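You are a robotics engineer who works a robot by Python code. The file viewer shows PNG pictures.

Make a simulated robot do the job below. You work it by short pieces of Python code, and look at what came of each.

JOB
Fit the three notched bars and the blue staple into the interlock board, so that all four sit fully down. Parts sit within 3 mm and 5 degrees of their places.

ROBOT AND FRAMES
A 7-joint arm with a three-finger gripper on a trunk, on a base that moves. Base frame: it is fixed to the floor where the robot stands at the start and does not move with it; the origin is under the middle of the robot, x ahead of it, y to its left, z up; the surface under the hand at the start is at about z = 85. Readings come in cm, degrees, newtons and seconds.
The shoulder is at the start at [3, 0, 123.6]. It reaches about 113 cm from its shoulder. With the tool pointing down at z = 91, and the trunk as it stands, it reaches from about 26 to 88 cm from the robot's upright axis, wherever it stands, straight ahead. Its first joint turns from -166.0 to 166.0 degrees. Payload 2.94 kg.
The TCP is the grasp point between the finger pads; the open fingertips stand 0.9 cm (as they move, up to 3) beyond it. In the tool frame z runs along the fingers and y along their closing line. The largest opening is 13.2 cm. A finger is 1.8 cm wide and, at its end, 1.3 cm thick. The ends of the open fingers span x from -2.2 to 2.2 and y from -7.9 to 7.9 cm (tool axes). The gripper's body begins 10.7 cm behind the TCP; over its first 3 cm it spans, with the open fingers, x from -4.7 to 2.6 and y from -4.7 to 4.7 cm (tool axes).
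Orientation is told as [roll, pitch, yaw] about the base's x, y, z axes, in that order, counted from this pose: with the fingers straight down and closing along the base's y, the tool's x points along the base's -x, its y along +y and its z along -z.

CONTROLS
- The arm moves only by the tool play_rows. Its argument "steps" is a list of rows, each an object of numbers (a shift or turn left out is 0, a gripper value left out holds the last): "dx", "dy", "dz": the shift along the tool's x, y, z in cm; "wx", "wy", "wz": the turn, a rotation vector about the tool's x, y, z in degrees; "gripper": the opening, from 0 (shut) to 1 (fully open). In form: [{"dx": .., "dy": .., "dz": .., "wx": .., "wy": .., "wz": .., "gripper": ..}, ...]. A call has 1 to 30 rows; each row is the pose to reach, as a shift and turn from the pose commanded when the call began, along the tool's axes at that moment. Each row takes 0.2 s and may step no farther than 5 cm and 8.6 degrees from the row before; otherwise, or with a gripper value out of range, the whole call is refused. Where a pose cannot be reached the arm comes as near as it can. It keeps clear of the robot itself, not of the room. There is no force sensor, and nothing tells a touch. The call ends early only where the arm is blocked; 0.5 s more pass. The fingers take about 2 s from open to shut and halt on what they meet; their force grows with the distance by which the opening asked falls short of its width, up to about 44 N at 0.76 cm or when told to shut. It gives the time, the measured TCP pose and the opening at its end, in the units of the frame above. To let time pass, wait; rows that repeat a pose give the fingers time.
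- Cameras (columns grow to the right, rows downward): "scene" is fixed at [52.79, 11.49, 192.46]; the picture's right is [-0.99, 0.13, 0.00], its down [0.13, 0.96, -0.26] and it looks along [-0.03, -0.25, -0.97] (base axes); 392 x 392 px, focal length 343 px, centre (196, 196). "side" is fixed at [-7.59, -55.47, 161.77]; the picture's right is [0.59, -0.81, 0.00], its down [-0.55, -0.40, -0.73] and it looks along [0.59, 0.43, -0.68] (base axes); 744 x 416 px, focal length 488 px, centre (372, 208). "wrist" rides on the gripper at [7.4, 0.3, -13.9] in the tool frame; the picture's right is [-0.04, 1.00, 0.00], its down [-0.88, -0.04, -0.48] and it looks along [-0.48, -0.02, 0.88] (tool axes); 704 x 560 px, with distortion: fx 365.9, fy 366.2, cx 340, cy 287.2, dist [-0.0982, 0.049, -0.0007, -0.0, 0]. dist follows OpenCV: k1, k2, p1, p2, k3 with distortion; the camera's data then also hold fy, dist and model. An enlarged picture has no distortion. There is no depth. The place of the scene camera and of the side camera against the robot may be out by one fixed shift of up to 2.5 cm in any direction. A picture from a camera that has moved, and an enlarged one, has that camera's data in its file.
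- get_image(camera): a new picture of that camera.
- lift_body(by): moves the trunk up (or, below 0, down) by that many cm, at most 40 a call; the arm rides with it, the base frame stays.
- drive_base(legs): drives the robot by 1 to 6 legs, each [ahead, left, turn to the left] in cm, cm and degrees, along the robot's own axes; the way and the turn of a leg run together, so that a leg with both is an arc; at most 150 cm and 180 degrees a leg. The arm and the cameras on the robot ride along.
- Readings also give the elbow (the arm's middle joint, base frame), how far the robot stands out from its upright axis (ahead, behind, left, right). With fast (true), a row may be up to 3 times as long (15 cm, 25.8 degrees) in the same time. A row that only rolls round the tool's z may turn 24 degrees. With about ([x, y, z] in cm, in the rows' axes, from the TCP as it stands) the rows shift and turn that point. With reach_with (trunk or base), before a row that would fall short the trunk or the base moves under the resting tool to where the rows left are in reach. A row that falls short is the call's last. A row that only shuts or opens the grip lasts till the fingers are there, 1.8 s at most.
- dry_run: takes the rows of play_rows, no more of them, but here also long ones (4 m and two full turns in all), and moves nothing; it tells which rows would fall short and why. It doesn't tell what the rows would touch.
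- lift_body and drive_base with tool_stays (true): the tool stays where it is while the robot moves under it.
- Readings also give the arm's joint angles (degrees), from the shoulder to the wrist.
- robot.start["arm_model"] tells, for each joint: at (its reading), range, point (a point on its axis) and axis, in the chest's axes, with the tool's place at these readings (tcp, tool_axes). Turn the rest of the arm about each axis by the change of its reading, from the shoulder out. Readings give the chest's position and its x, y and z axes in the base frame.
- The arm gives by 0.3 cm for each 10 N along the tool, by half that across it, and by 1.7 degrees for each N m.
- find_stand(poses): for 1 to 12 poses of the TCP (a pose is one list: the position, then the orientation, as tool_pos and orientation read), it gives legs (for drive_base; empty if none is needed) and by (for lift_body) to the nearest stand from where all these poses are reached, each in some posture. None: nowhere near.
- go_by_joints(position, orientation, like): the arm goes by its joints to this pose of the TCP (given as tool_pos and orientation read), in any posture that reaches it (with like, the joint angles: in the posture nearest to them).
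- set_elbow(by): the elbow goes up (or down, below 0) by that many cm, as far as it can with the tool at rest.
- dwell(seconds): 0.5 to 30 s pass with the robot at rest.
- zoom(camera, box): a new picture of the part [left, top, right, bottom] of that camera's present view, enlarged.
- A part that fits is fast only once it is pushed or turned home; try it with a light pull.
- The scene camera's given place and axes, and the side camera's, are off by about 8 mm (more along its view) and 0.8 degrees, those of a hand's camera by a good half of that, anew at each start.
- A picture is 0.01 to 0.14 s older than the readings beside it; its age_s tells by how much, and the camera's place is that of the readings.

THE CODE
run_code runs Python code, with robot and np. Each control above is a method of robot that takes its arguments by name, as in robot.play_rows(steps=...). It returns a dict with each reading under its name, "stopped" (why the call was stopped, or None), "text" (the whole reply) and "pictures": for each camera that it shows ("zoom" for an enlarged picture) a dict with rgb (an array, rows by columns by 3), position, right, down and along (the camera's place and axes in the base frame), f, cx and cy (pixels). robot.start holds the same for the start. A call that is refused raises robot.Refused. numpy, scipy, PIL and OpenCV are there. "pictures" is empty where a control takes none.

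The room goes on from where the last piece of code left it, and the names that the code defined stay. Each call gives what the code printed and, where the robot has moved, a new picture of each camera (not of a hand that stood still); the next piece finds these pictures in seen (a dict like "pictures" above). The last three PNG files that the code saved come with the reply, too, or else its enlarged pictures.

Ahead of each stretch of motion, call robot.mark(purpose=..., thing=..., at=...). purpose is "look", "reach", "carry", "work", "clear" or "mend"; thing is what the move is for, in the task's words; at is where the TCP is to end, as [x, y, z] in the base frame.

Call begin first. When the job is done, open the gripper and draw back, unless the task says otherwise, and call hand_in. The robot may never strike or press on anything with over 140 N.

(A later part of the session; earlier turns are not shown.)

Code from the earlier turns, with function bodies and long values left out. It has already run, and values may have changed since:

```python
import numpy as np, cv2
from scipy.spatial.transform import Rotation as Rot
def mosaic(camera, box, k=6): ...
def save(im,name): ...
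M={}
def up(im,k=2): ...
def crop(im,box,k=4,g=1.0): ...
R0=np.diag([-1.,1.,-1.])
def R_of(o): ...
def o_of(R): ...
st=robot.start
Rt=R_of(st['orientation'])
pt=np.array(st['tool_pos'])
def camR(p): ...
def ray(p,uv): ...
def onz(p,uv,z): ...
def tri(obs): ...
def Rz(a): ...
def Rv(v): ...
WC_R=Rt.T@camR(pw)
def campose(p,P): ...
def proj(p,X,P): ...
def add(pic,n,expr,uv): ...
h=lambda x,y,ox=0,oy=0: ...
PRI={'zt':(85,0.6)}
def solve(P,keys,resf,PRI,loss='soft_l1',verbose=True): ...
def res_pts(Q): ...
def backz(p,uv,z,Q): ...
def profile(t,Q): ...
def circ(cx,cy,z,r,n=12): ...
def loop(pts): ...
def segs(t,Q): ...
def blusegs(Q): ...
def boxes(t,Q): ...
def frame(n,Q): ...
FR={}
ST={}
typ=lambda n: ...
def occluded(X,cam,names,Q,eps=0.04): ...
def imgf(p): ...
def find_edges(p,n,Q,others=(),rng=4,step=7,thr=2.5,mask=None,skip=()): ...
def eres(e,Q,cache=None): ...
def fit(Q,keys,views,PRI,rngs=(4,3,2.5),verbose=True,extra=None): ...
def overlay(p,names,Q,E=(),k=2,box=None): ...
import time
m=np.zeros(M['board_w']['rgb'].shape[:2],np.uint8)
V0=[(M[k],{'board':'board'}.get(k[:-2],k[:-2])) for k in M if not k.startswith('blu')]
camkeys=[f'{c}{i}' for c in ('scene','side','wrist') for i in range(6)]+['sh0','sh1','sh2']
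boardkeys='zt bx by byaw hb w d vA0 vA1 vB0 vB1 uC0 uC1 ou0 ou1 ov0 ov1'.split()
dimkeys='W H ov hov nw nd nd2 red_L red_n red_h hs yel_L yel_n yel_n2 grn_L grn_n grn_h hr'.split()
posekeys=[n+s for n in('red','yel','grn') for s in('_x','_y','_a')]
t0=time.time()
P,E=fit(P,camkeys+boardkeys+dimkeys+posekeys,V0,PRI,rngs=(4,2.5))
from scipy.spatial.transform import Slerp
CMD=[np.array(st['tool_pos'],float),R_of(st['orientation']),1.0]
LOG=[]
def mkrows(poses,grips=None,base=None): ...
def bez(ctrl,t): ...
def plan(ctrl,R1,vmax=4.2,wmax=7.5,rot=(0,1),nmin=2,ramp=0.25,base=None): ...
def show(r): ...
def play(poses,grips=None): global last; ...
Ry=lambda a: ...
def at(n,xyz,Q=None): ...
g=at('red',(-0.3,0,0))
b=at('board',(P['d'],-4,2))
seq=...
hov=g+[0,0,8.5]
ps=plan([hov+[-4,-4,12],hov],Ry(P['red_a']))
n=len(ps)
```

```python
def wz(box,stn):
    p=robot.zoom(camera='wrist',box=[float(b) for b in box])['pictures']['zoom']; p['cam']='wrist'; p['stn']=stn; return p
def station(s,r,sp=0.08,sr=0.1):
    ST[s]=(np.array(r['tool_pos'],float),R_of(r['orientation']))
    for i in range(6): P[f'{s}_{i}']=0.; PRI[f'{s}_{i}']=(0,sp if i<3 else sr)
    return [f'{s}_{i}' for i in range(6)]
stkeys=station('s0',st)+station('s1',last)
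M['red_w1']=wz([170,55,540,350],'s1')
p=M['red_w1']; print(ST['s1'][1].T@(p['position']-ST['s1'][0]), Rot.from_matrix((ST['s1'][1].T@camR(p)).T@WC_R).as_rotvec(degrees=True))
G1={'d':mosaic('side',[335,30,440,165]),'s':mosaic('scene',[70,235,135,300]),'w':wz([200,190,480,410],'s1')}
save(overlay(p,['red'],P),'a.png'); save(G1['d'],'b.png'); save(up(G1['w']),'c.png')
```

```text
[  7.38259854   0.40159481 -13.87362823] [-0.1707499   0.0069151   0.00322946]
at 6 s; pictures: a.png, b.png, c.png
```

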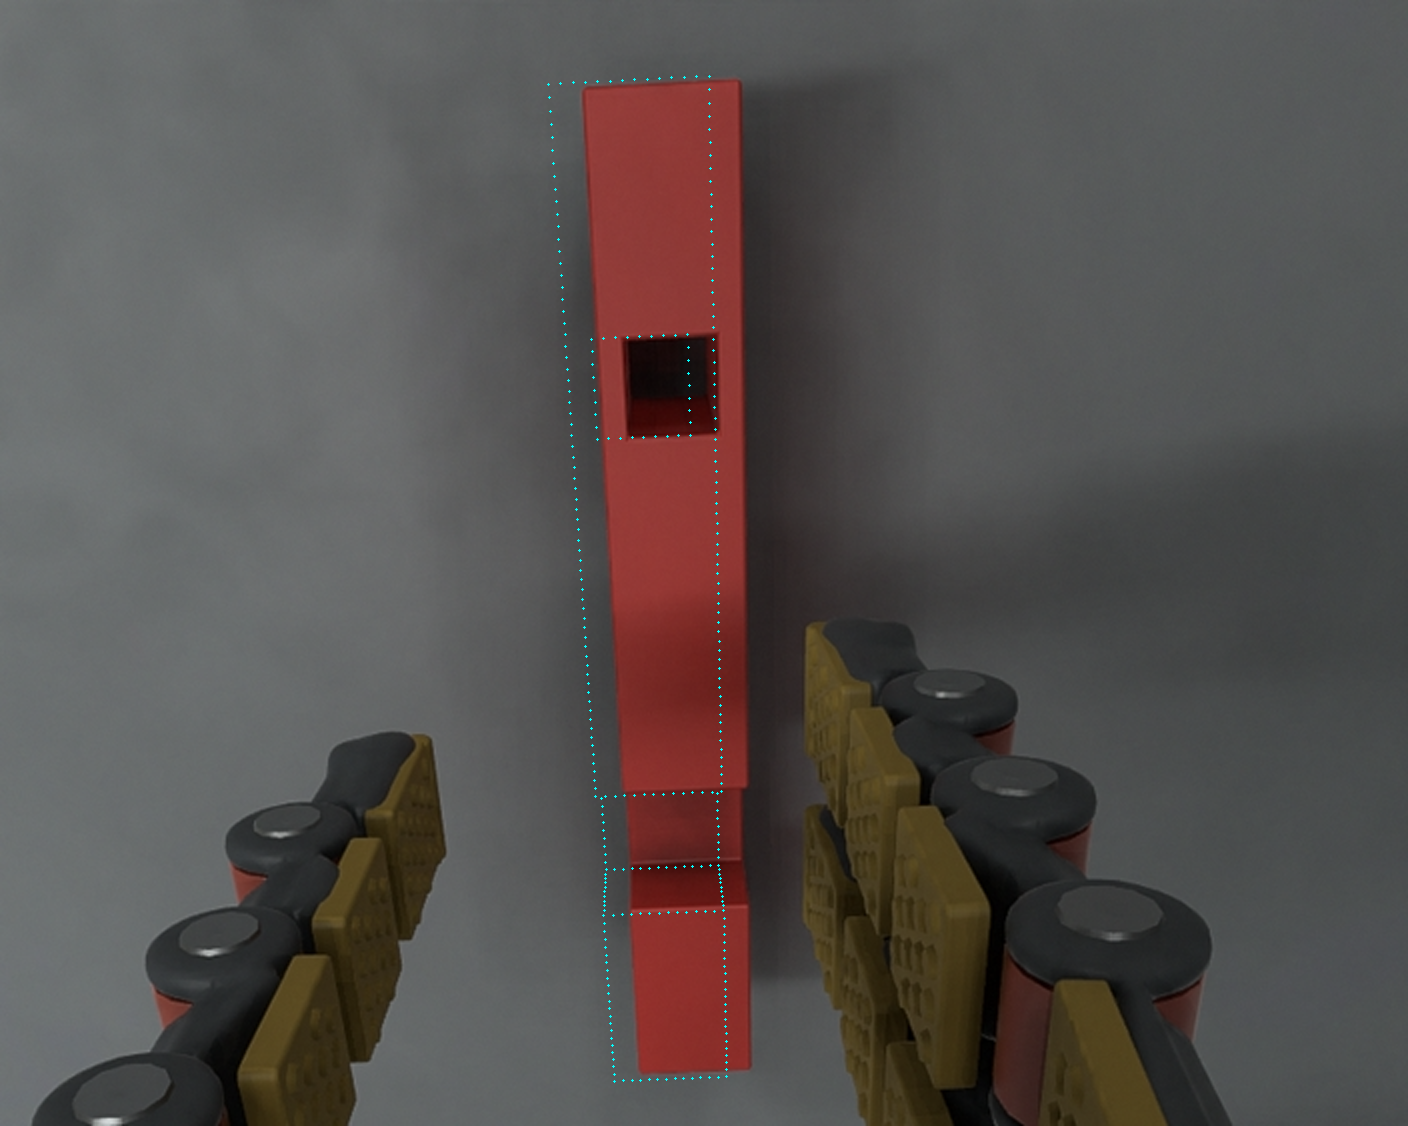

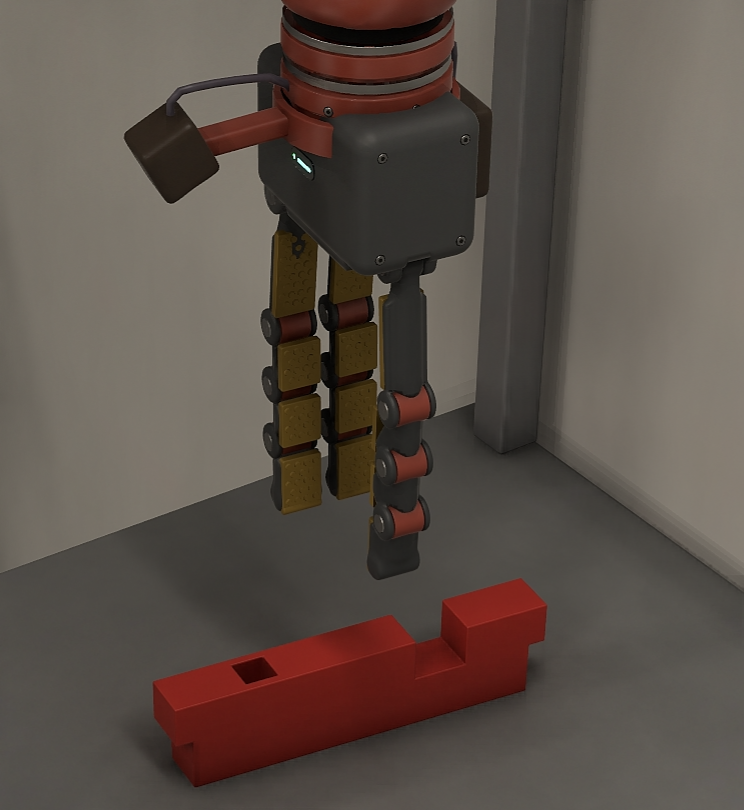

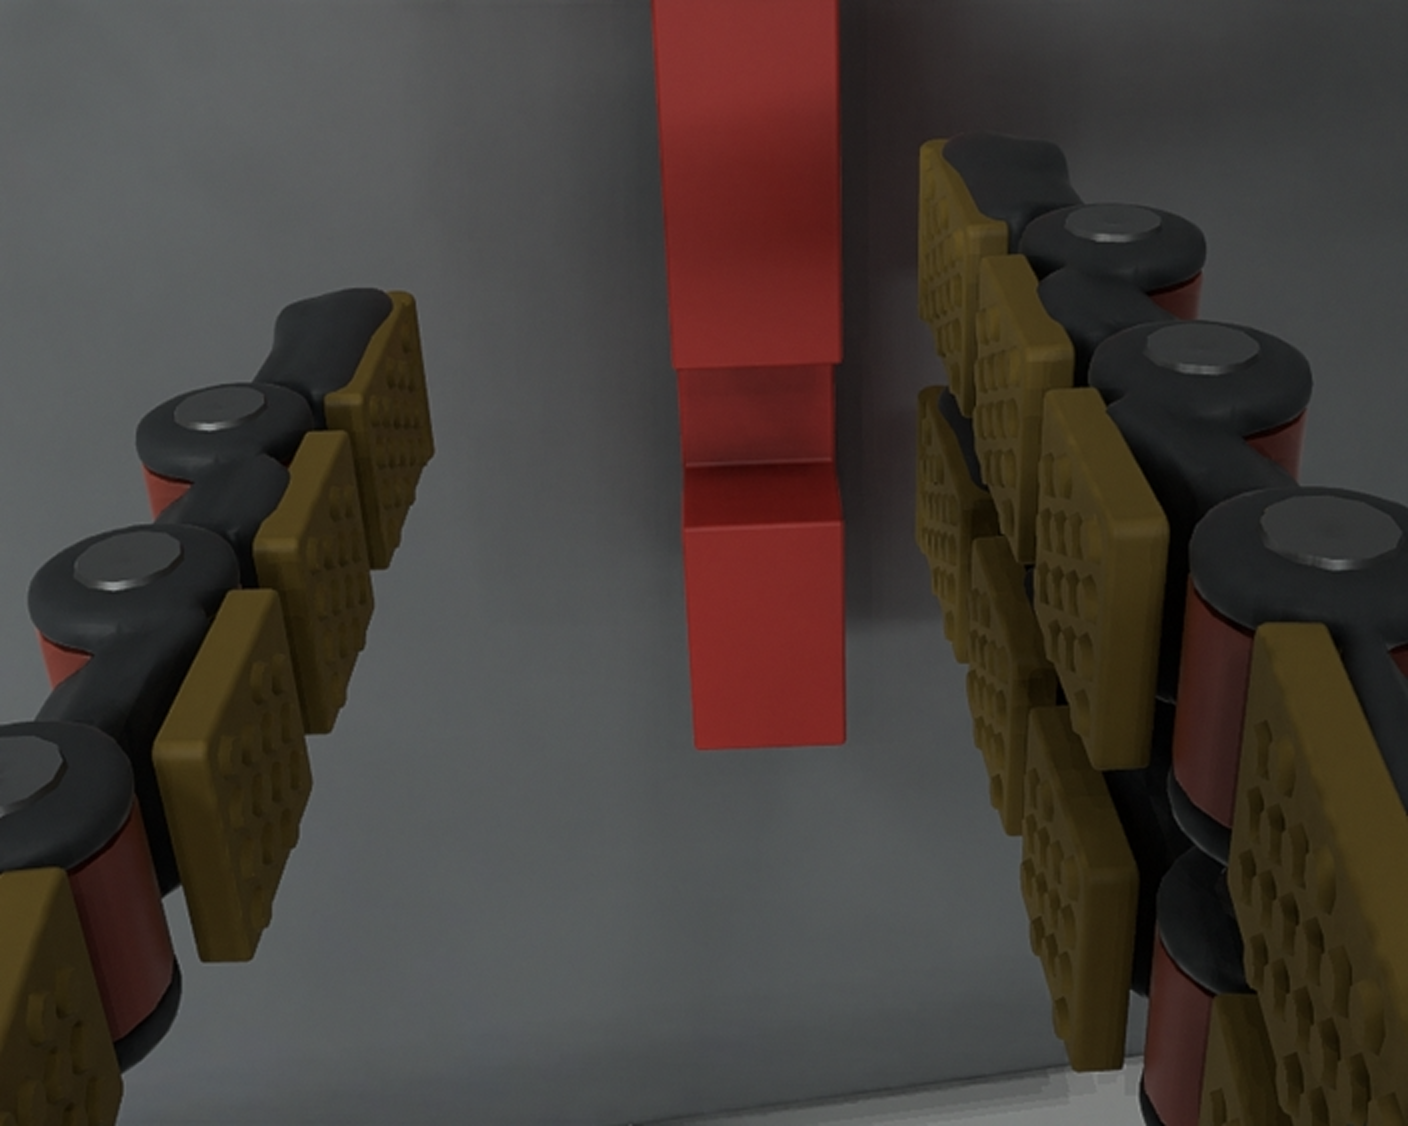

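```python
G1['d']['cam']='side'
def tool(s,Q):
    e=np.array([Q[f'{s}_{i}'] for i in range(6)]); return ST[s][0]+e[:3],Rv(e[3:])@ST[s][1]
FR['tool1']=lambda Q:tool('s1',Q)
obs=[]
for e,uv in [('-red_L/2,-W/2,0',(584,89)),('-red_L/2,W/2,0',(741,79)),('red_L/2,-W/2,0',(639,1073)),('red_L/2,W/2,0',(750,1069))]: add(M['red_w1'],'red',e,h(*uv))
obs_red=obs; obs=[]
P.update(fy=2.5,fz=2.5,fx1=2.2,fx0=0.4,pz=0.,py=3.6,ppx=0.9,pl=2.6,fxm=1.3)
for e,uw,ud in [('fxm+fw,fy,fz',(921,143),(282,513)),('fxm-fw,fy,fz',(919,320),(322,505)),('-fxm+fw,fy,fz',(919,391),(339,499)),('-fxm-fw,fy,fz',(917,535),None),('fw,-fy,fz',(412,294),None),('-fw,-fy,fz',(434,452),None),
   ('ppx,-py,pz',(219,407),(379,524)),('ppx,-py2,pz-pl',(128,557),(383,466)),('fxm+ppx,py,pz',(1112,221),(268,439)),('fxm+ppx,py2,pz-pl',(1202,345),(267,383))]:
    add(G1['w'],'tool1',e,h(*uw))
    if ud: add(G1['d'],'tool1',e,ud)
obs_f=obs
P.update(fw=0.9,py2=3.6); PRI['fw']=(0.9,0.05)
fkeys='fy fz fw fxm pz py py2 ppx pl'.split()
def pres(O,Q,s=1.):
    out=[]
    for pic,n,e,uv,_ in O:
        o,R=frame(n,Q); out.append((proj(pic,o+R@np.array(eval(e,{},Q)),Q)[0]-uv)/s)
    return np.concatenate(out)
allkeys=camkeys+boardkeys+dimkeys+posekeys+stkeys+fkeys
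P,E=fit(P,allkeys,V0,PRI,rngs=(2.5,),extra=lambda Q:np.r_[pres(obs_red,Q),pres(obs_f,Q,2.)],verbose=False)
V1=V0+[(M['red_w1'],'red')]
P,E=fit(P,allkeys,V1,PRI,rngs=(3,2.5),extra=lambda Q:pres(obs_f,Q,2.))
print(pres(obs_f,P).reshape(-1,2).round(1).tolist())
```

```text
scene0 -0.250±0.447; scene1 0.609±0.499; scene2 0.095±0.520; scene3 -0.327±0.043; scene4 -0.176±0.083; scene5 0.159±0.089; side0 0.039±0.436; side1 -0.104±0.459; side2 -0.985±0.562; side3 -0.271±0.025; side4 -0.225±0.069; side5 -0.344±0.065; wrist0 0.212±0.031; wrist1 0.027±0.158; wrist2 0.071±0.288; wrist3 0.500±0.094; wrist4 0.194±0.099; wrist5 0.307±0.104; sh0 0.676±0.458; sh1 1.533±0.473; sh2 0.654±0.597; zt 84.903±0.330; bx 45.640±0.072; by -17.165±0.064; byaw -19.790±0.094; hb 2.932±0.019; w 2.530±0.007; d 3.746±0.007; vA0 -15.550±0.029; vA1 3.063±0.013; vB0 -12.052±0.024; vB1 4.562±0.015; uC0 -7.306±0.016; uC1 7.008±0.017; ou0 -9.729±0.019; ou1 9.232±0.019; ov0 -17.472±0.032; ov1 7.484±0.017; W 2.360±0.006; H 4.337±0.013; ov 0.812±0.009; hov 1.867±0.011; nw 2.550±0.012; nd 1.955±0.014; nd2 2.470±0.028; red_L 18.041±0.036; red_n 3.738±0.011; red_h -4.737±0.013; hs 1.549±0.010; yel_L 15.753±0.035; yel_n 3.908±0.028; yel_n2 -3.592±0.015; grn_L 20.055±0.039; grn_n 6.233±0.020; grn_h -6.242±0.014; hr 0.775±0.004; red_x 79.469±0.086; red_y 5.390±0.082; red_a -27.852±0.104; yel_x 53.433±0.094; yel_y 22.267±0.093; yel_a 72.557±0.101; grn_x 69.069±0.088; grn_y -48.087±0.088; grn_a 3.727±0.094; s0_0 -0.009±0.076; s0_1 -0.007±0.076; s0_2 -0.056±0.067; s0_3 0.016±0.089; s0_4 0.015±0.086; s0_5 0.021±0.074; s1_0 0.007±0.076; s1_1 0.001±0.076; s1_2 0.055±0.067; s1_3 0.021±0.094; s1_4 0.025±0.091; s1_5 -0.025±0.077; fy 2.523±0.022; fz 2.955±0.331; fw 0.886±0.018; fxm 1.288±0.020; pz 0.073±0.332; py 3.757±0.029; py2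 3.821±0.028; ppx 1.049±0.043; pl 2.594±0.062
scene:board n=402 med=0.05 | side:board n=630 med=0.05 | wrist:board n=358 med=0.05 | scene:red n=154 med=0.26 | scene:yel n=58 med=0.04 | scene:grn n=176 med=0.13 | side:red n=205 med=0.24 | side:yel n=178 med=0.17 | side:grn n=126 med=0.11 | wrist:grn n=268 med=0.13 | wrist:red n=182 med=0.11
[[0.2, 0.3], [2.4, 0.7], [0.3, -2.1], [0.1, -1.4], [-0.0, -1.2], [0.1, 0.1], [0.2, 2.3], [0.5, -0.4], [-0.1, 0.2], [0.1, -0.4], [-0.6, -1.6], [-0.9, 0.5], [-2.3, 1.0], [0.8, 0.1], [-0.0, 1.7], [-0.4, 0.9], [0.1, 1.6]]
at 6 s; pictures: none, as the robot has not moved
```

```python
def rebase(s): CMD[0],CMD[1]=[x.copy() for x in tool(s,P)]
rebase('s1')
g=at('red',(-0.3,0,P['fz']-1.55)); print(g)
robot.mark(purpose='reach',thing='red notched bar',at=[float(x) for x in g])
ps=plan([g+[0,0,5],g+[0,0,3],g],Ry(P['red_a']),vmax=2.0,ramp=0.35)
n=len(ps)
r=play(ps+[ps[-1]]*2,[None]*(n+1)+[0.0])
```

```text
[79.2034404   5.5298614  90.64525789]
{'t': 8.4, 'tool_pos': [79.05, 5.79, 90.49], 'orientation': [0.0, -0.3, -27.9], 'opening': 2.4, 'joint angles': [-4.3, 53.2, 17.8, 57.3, -0.2, 51.1, 32.3], 'stopped': None, 'chest position': [0.84, 0.15, 123.55], 'robot x, y, heading': [-0.13, -0.36, -0.1]}
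cmd [79.2   5.53 90.65] [  0.     0.   -27.85] meas-cmd [-0.15  0.26 -0.16] [ 0.   -0.3  -0.05]
at 8 s; pictures: scene, wrist, side
```

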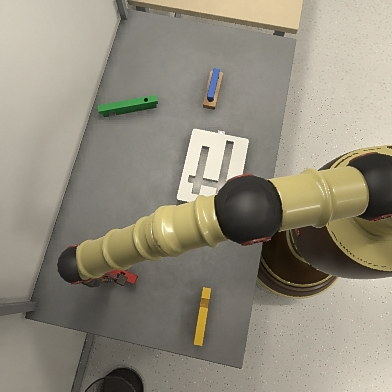

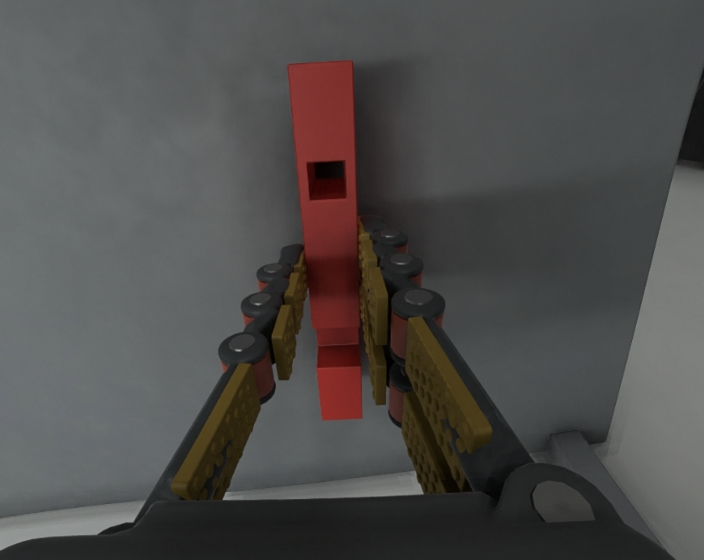

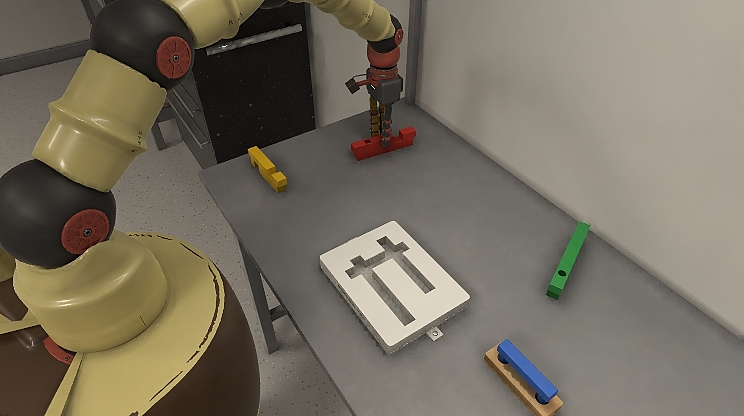

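```python
def mos(camera,box): 
    p=mosaic(camera,box); return p
for s in ('s0','s1'):
    for i in range(6): PRI[f'{s}_{i}']=(0,0.15)
stkeys+=station('s2',last,0.15,0.15)
M['red_w2']=wz([120,45,580,430],'s2')
M['red_d2']=mos('side',[322,100,446,169])
M['red_s2']=mos('scene',[76,238,141,303])
def newpose(n,o,R):
    a=np.degrees(np.arctan2(R[1,0],R[0,0])); 
    for _ in range(5):
        v=Rot.from_matrix(Rz(a).T@R).as_rotvec(degrees=True); a+=v[2]
    P.update({n+'_x':o[0],n+'_y':o[1],n+'_z':o[2],n+'_a':a,n+'_rx':v[0],n+'_ry':v[1]}); return [n+s for s in('_x','_y','_z','_a','_rx','_ry')]
k2=newpose('red2',*frame('red',P))
save(overlay(M['red_w2'],['red2'],P),'a.png'); save(overlay(M['red_d2'],['red2'],P),'b.png'); save(overlay(M['red_s2'],['red2'],P),'c.png')
```

```text
at 8 s; pictures: a.png, b.png, c.png
```

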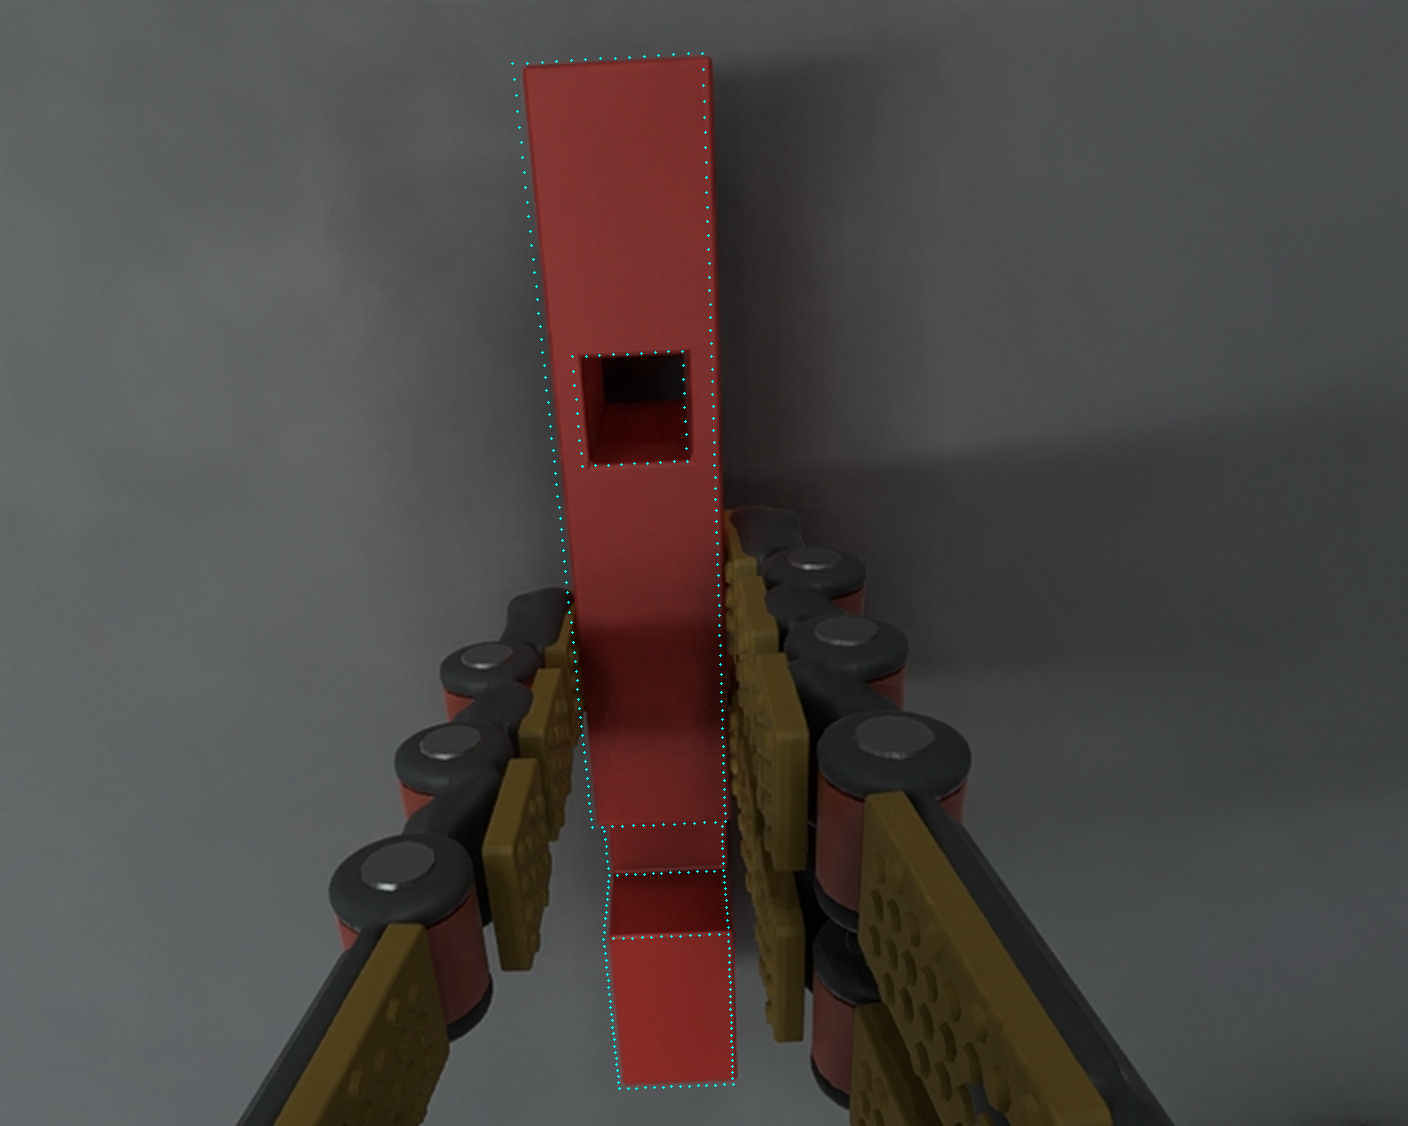

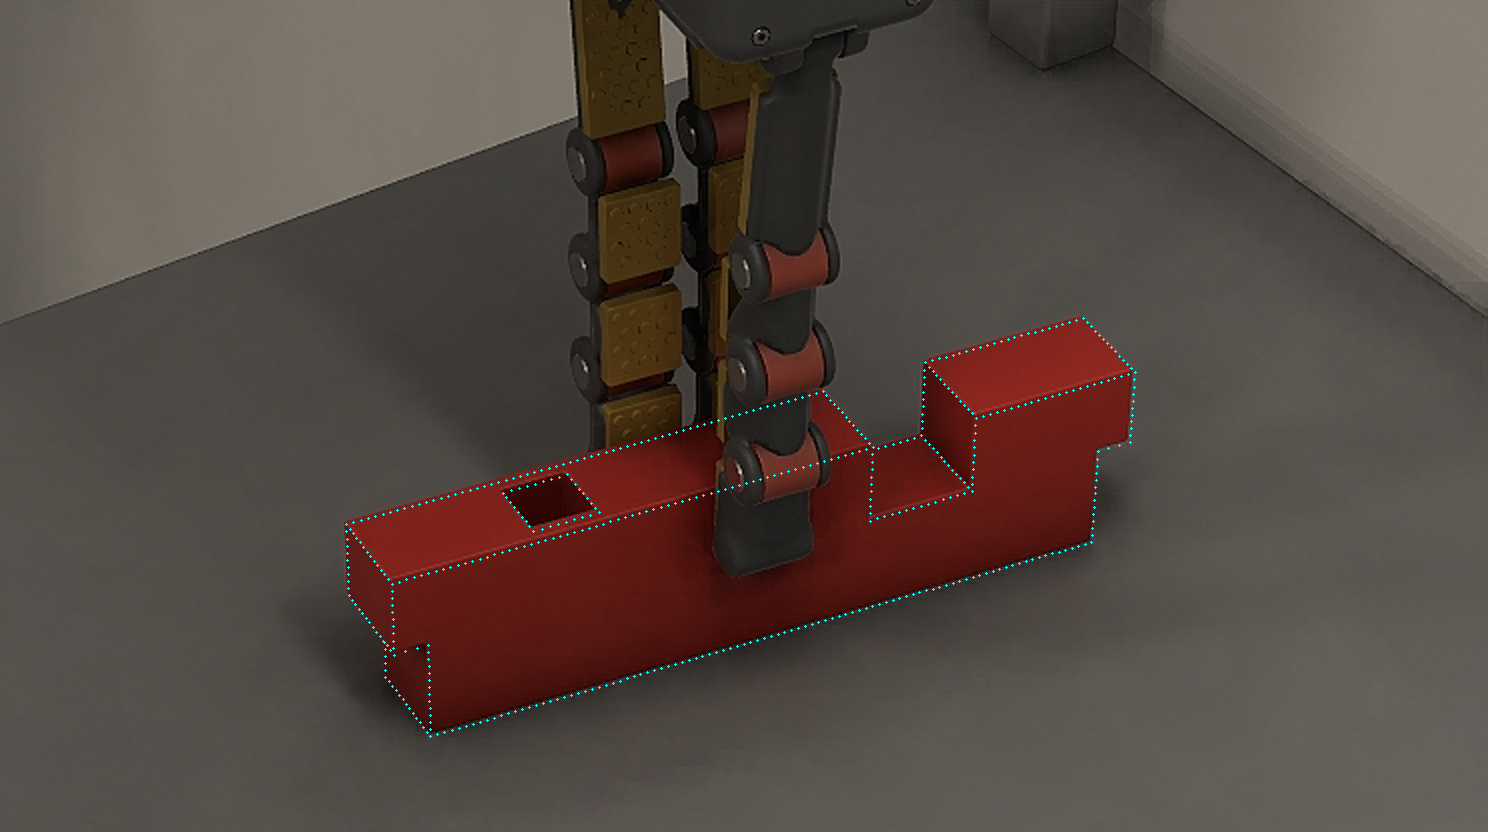

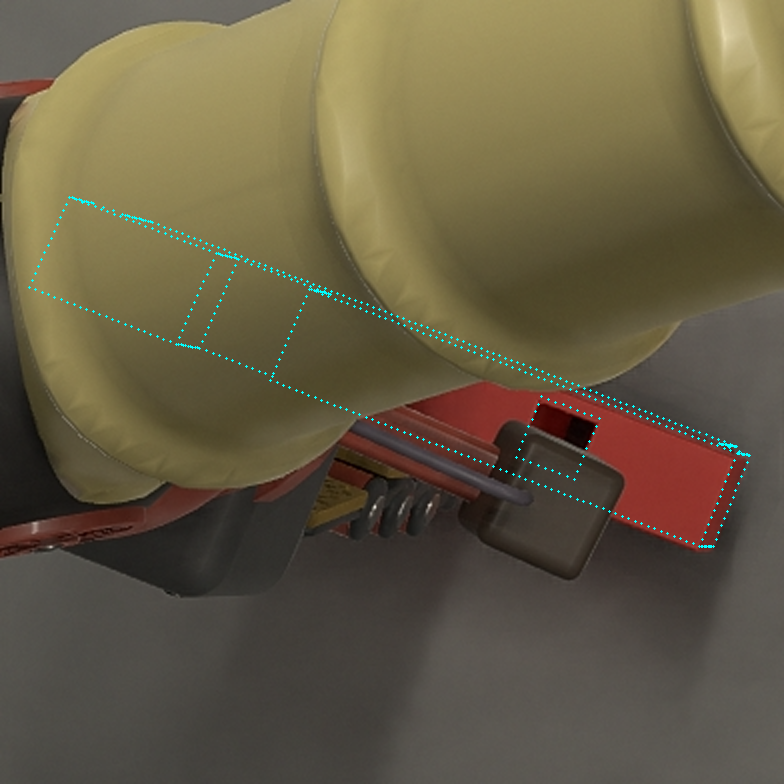

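```python
_boxes0=boxes
OPEN={}
def gripboxes(op):
    a=op/2+0.06
    return np.array([((-2.45,a,-11),(2.45,a+2.5,1.0)),((-2.3,a,1.0),(2.3,a+1.5,3.1)),((-1.2,-a-2.5,-11),(1.2,-a,1.0)),((-1.0,-a-1.5,1.0),(1.0,-a,3.1))],float)
def occluded(X,cam,names,Q,eps=0.04):
    occ=np.zeros(len(X),bool)
    for n in names:
        if n.startswith('grip'):
            s=n[5:]; o,R=tool(s,Q); B=gripboxes(OPEN[s])
            if np.linalg.norm(cam-o)>25: B=np.concatenate([B,[((-5,-5,-19),(3,5,-10.3)),((3,-1.2,-18),(7,1.2,-14.5)),((5.6,-1.8,-17.5),(10,2.2,-12.8)),((-4.5,-4.5,-36),(4.5,4.5,-19))]])
        else: o,R=frame(n,Q); B=boxes(typ(n),Q)
        Xl=(X-o)@R; cl=(cam-o)@R
        D=cl-Xl; dist=np.linalg.norm(D,axis=1); D/=dist[:,None]; D[np.abs(D)<1e-9]=1e-9
        for lo,hi in B:
            t1=(lo-Xl)/D;t2=(hi-Xl)/D
            tn=np.minimum(t1,t2).max(1);tf=np.minimum(np.maximum(t1,t2).min(1),dist)
            occ|=(tf-np.maximum(tn,0))>eps
    return occ
def overlay(p,names,Q,E=(),k=2,box=None):
    im=cv2.resize(p['rgb'],None,fx=k,fy=k,interpolation=cv2.INTER_CUBIC); cam,_=campose(p,Q)
    for n in names:
        if n.startswith('grip'): continue
        o,R=frame(n,Q); S=segs(typ(n),Q)@R.T+o
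        X=np.concatenate([a+(b-a)*np.linspace(0,1,max(3,int(np.linalg.norm(b-a)*6)))[:,None] for a,b in S])
        X=X[~occluded(X,cam,names,Q)]
        for u,v in proj(p,X,Q)*k-0.5:
            if 0<=u<im.shape[1] and 0<=v<im.shape[0]: cv2.circle(im,(int(round(u)),int(round(v))),1,(255,0,255) if n=='board' else (0,255,255),-1)
    for e in E:
        if e['p'] is p:
            for (u,v),r in zip(e['q']*k-0.5,eres(e,Q)):
                if abs(r)>1: cv2.circle(im,(int(round(u)),int(round(v))),3,(255,255,255),1)
    if box is not None: im=im[box[1]*k:box[3]*k,box[0]*k:box[2]*k]
    return im
def polymask(p,polys,k=1,inv=False):
    m=np.zeros(p['rgb'].shape[:2],np.uint8)
    for q in polys: cv2.fillPoly(m,[(np.array(q)/k).astype(np.int32)],1)
    p['mask']=(m==0) if inv else (m>0)
OPEN['s2']=2.4
polymask(M['red_s2'],[[(615,390),(780,400),(780,600),(630,560),(635,470),(560,425),(520,410),(540,390)]],2,inv=True)
V2=[(M['red_w2'],'red2',['grip_s2']),(M['red_d2'],'red2',['grip_s2']),(M['red_s2'],'red2')]
s2k=[f's2_{i}' for i in range(6)]
P,E=fit(P,k2+s2k,V2,PRI,rngs=(7,4,2.5))
def inhand(n,s,Q=None):
    Q=Q or P; o,R=frame(n,Q); t,T=tool(s,Q); return T.T@(o-t),T.T@R
def prh(n,s):
    o,R=inhand(n,s); print('in hand',o.round(3),Rot.from_matrix(R0.T@R).as_rotvec(degrees=True).round(2))
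prh('red2','s2'); print(tool('s2',P)[0],o_of(tool('s2',P)[1]))
P,E=fit(P,camkeys+boardkeys+dimkeys+posekeys+stkeys+fkeys+k2,V1+V2,PRI,rngs=(2.5,),extra=lambda Q:pres(obs_f,Q,2.))
prh('red2','s2'); print(tool('s2',P)[0],o_of(tool('s2',P)[1]),tool('s1',P)[0],o_of(tool('s1',P)[1]))
```

```text
red2_x 79.525±0.011; red2_y 5.495±0.009; red2_z 89.242±0.011; red2_a -27.983±0.070; red2_rx -0.323±0.176; red2_ry -0.043±0.063; s2_0 -0.003±0.013; s2_1 0.041±0.010; s2_2 0.110±0.019; s2_3 0.002±0.135; s2_4 -0.005±0.115; s2_5 -0.069±0.079
wrist:red2 n=196 med=0.23 | side:red2 n=182 med=0.19 | scene:red2 n=40 med=0.24
in hand [-0.572 -0.073  1.361] [-0.33  0.26 -0.01]
[79.04676741  5.83096652 90.59970153] [ 4.59923073e-03 -3.03385772e-01 -2.79689424e+01]
scene0 -0.249±0.450; scene1 0.610±0.502; scene2 0.106±0.530; scene3 -0.323±0.042; scene4 -0.174±0.084; scene5 0.161±0.119; side0 0.040±0.441; side1 -0.103±0.462; side2 -0.980±0.571; side3 -0.270±0.025; side4 -0.225±0.091; side5 -0.342±0.085; wrist0 0.218±0.037; wrist1 0.030±0.159; wrist2 0.055±0.289; wrist3 0.489±0.110; wrist4 0.171±0.121; wrist5 0.327±0.126; sh0 0.677±0.466; sh1 1.522±0.482; sh2 0.625±0.603; zt 84.880±0.335; bx 45.637±0.107; by -17.180±0.099; byaw -19.792±0.124; hb 2.934±0.019; w 2.530±0.008; d 3.746±0.010; vA0 -15.548±0.042; vA1 3.063±0.014; vB0 -12.050±0.034; vB1 4.561±0.018; uC0 -7.304±0.022; uC1 7.007±0.022; ou0 -9.727±0.027; ou1 9.231±0.026; ov0 -17.470±0.047; ov1 7.483±0.022; W 2.359±0.007; H 4.340±0.015; ov 0.813±0.008; hov 1.868±0.011; nw 2.549±0.011; nd 1.956±0.012; nd2 2.472±0.028; red_L 18.037±0.050; red_n 3.741±0.012; red_h -4.735±0.015; hs 1.548±0.008; yel_L 15.750±0.047; yel_n 3.911±0.029; yel_n2 -3.592±0.017; grn_L 20.051±0.056; grn_n 6.234±0.024; grn_h -6.241±0.019; hr 0.774±0.004; red_x 79.460±0.107;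 red_y 5.372±0.103; red_a -27.865±0.131; yel_x 53.431±0.119; yel_y 22.246±0.124; yel_a 72.558±0.129; grn_x 69.061±0.127; grn_y -48.098±0.138; grn_a 3.724±0.125; s0_0 -0.009±0.133; s0_1 -0.020±0.132; s0_2 -0.103±0.104; s0_3 0.030±0.115; s0_4 0.022±0.109; s0_5 0.046±0.092; s1_0 0.007±0.101; s1_1 -0.019±0.100; s1_2 0.023±0.092; s1_3 0.041±0.132; s1_4 0.059±0.126; s1_5 -0.016±0.097; s2_0 -0.008±0.102; s2_1 0.019±0.102; s2_2 0.075±0.097; s2_3 0.011±0.138; s2_4 0.008±0.127; s2_5 -0.054±0.107; fy 2.524±0.023; fz 2.945±0.333; fw 0.887±0.018; fxm 1.287±0.020; pz 0.063±0.333; py 3.759±0.031; py2 3.824±0.029; ppx 1.050±0.043; pl 2.594±0.062; red2_x 79.515±0.107; red2_y 5.475±0.103; red2_z 89.223±0.333; red2_a -27.993±0.144; red2_rx -0.308±0.181; red2_ry -0.048±0.076
scene:board n=402 med=0.04 | side:board n=631 med=0.05 | wrist:board n=357 med=0.05 | scene:red n=154 med=0.24 | scene:yel n=58 med=0.05 | scene:grn n=176 med=0.14 | side:red n=205 med=0.23 | side:yel n=178 med=0.18 | side:grn n=126 med=0.11 | wrist:grn n=268 med=0.12 | wrist:red n=182 med=0.11 | wrist:red2 n=196 med=0.24 | side:red2 n=182 med=0.17 | scene:red2 n=40 med=0.25
in hand [-0.568 -0.073  1.345] [-0.31  0.24 -0.04]
[79.04168642  5.80920738 90.56492067] [ 6.47133954e-03 -2.88023133e-01 -2.79542153e+01] [78.65678335  4.71060715 98.54254616] [ -0.09125539  -0.02840172 -27.71606769]
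at 8 s; pictures: none, as the robot has not moved
```

```python
def seat(t,Q=None,up=0.):
    Q=Q or P; o,R=frame('board',Q)
    if t=='red': return o+R@[Q['d'],(Q['vB0']+Q['vB1'])/2,Q['hov']+up],R@Rz(90)
    if t=='grn': return o+R@[-Q['d'],(Q['vA0']+Q['vA1'])/2,Q['hov']+up],R@Rz(90)
    if t=='yel': return o+R@[(Q['uC0']+Q['uC1'])/2,0,Q['hov']+up],R
def tool_for(target,ih):
    o,R=target; T=R@ih[1].T; return o-T@ih[0],T
IH=inhand('red2','s2')
eng=P['H']-P['hov']
tp,tR=tool_for(seat('red',up=eng+1.0),IH); print(tp,o_of(tR))
rebase('s2')
robot.mark(purpose='carry',thing='red notched bar',at=[float(x) for x in tool_for(seat('red'),IH)[0]])
c0=CMD[0].copy()
ps=plan([c0+[0,0,9],c0+[0,0,13],tp+[0,0,9],tp+[0,0,7],tp],tR,vmax=3.6,wmax=7.5,rot=(0.14,0.9),ramp=0.3)
print(len(ps)); print(np.array([np.r_[p,o_of(R)[2]] for p,R in ps]).round(1))
print(robot.dry_run(steps=mkrows(ps))['text'])
r=play(ps)
```

```text
[ 47.63792469 -22.48895766  94.49769872] [ 0.31446495 -0.23982613 70.24574898]
22
[[ 79.    5.8  90.8 -28. ]
 [ 79.    5.8  91.6 -28. ]
 [ 79.    5.8  92.9 -28. ]
 [ 78.8   5.6  94.7 -27. ]
 [ 78.    4.8  96.7 -23.9]
 [ 76.3   3.4  98.5 -18.6]
 [ 74.1   1.3  99.8 -11.5]
 [ 71.6  -0.9 100.7  -4.1]
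 [ 69.2  -3.1 101.2   3.2]
 [ 66.6  -5.4 101.6  10.6]
 [ 64.1  -7.6 101.9  17.9]
 [ 61.6  -9.9 102.   25.3]
 [ 59.1 -12.2 101.9  32.6]
 [ 56.5 -14.5 101.8  39.9]
 [ 54.  -16.7 101.4  47.3]
 [ 51.6 -18.9 100.8  54.6]
 [ 49.6 -20.7  99.8  61.6]
 [ 48.3 -21.9  98.4  66.7]
 [ 47.7 -22.4  96.8  69.5]
 [ 47.6 -22.5  95.5  70.2]
 [ 47.6 -22.5  94.8  70.2]
 [ 47.6 -22.5  94.5  70.2]]
every row is in reach
{'t': 13.9, 'tool_pos': [47.72, -22.53, 94.47], 'orientation': [0.6, -0.6, 70.2], 'opening': 2.4, 'joint angles': [27.2, 16.2, 35.4, 99.7, 1.0, 29.1, -98.2], 'stopped': None, 'chest position': [0.5, -0.13, 123.63], 'robot x, y, heading': [-0.13, -0.36, -0.1]}
cmd [ 47.64 -22.49  94.5 ] [ 0.31 -0.24 70.25] meas-cmd [ 0.08 -0.04 -0.03] [ 0.29 -0.36 -0.05]
at 14 s; pictures: scene, wrist, side
```

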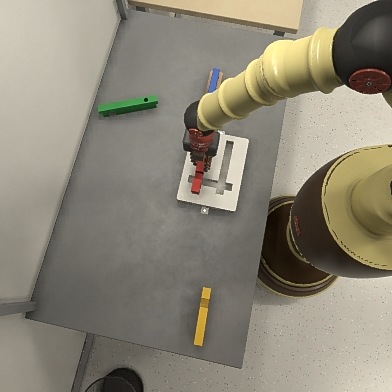

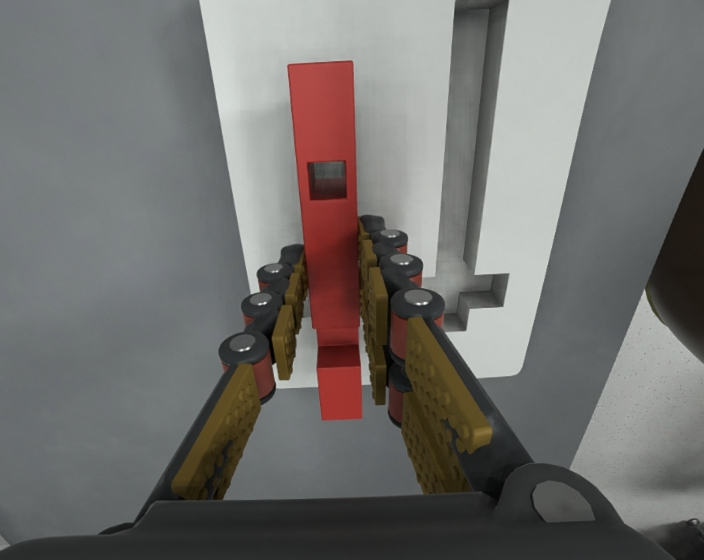

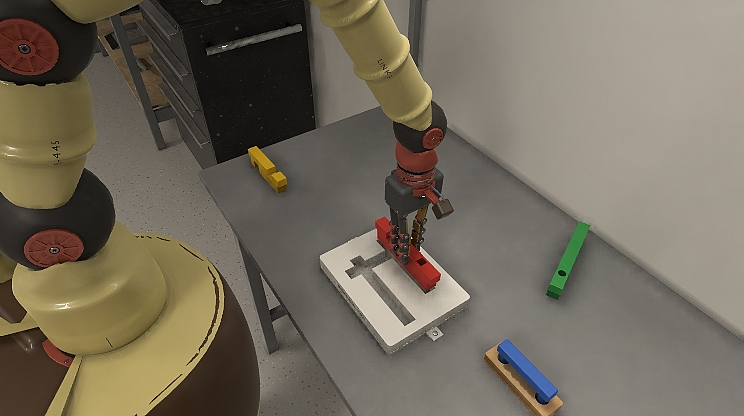

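```python
def snap(s,r,wbox=(110,0,620,420)):
    global stkeys
    k=station(s,r,0.15,0.2); stkeys+=k; OPEN[s]=r['opening']
    return k,wz(wbox,s),mos('side',[345,205,469,330]),mos('scene',[176,135,241,205])
def held(n,s,ih):
    t,T=tool(s,P); return newpose(n,t+T@ih[0],T@ih[1])
def rel(n,t=None,Q=None):
    Q=Q or P; o,R=frame(n,Q); so,sR=seat(t or n[:3],Q)
    d=sR.T@(o-so); w=Rot.from_matrix(sR.T@R).as_rotvec(degrees=True)
    db=sR.T@(o+R@[0,0,-Q['H']]-so)
    print(n,'vs seat (along,across,up)',d.round(3),'bottom',db[:2].round(3),'rot',w.round(2)); return d,w
sk,w3,d3,s3=snap('s3',last); k3=held('red3','s3',IH)
save(overlay(w3,['board','red3','grip_s3'],P),'a.png'); save(overlay(d3,['board','red3','grip_s3'],P),'b.png'); save(overlay(s3,['board','red3','grip_s3'],P),'c.png')
```

```text
at 14 s; pictures: a.png, b.png, c.png
```

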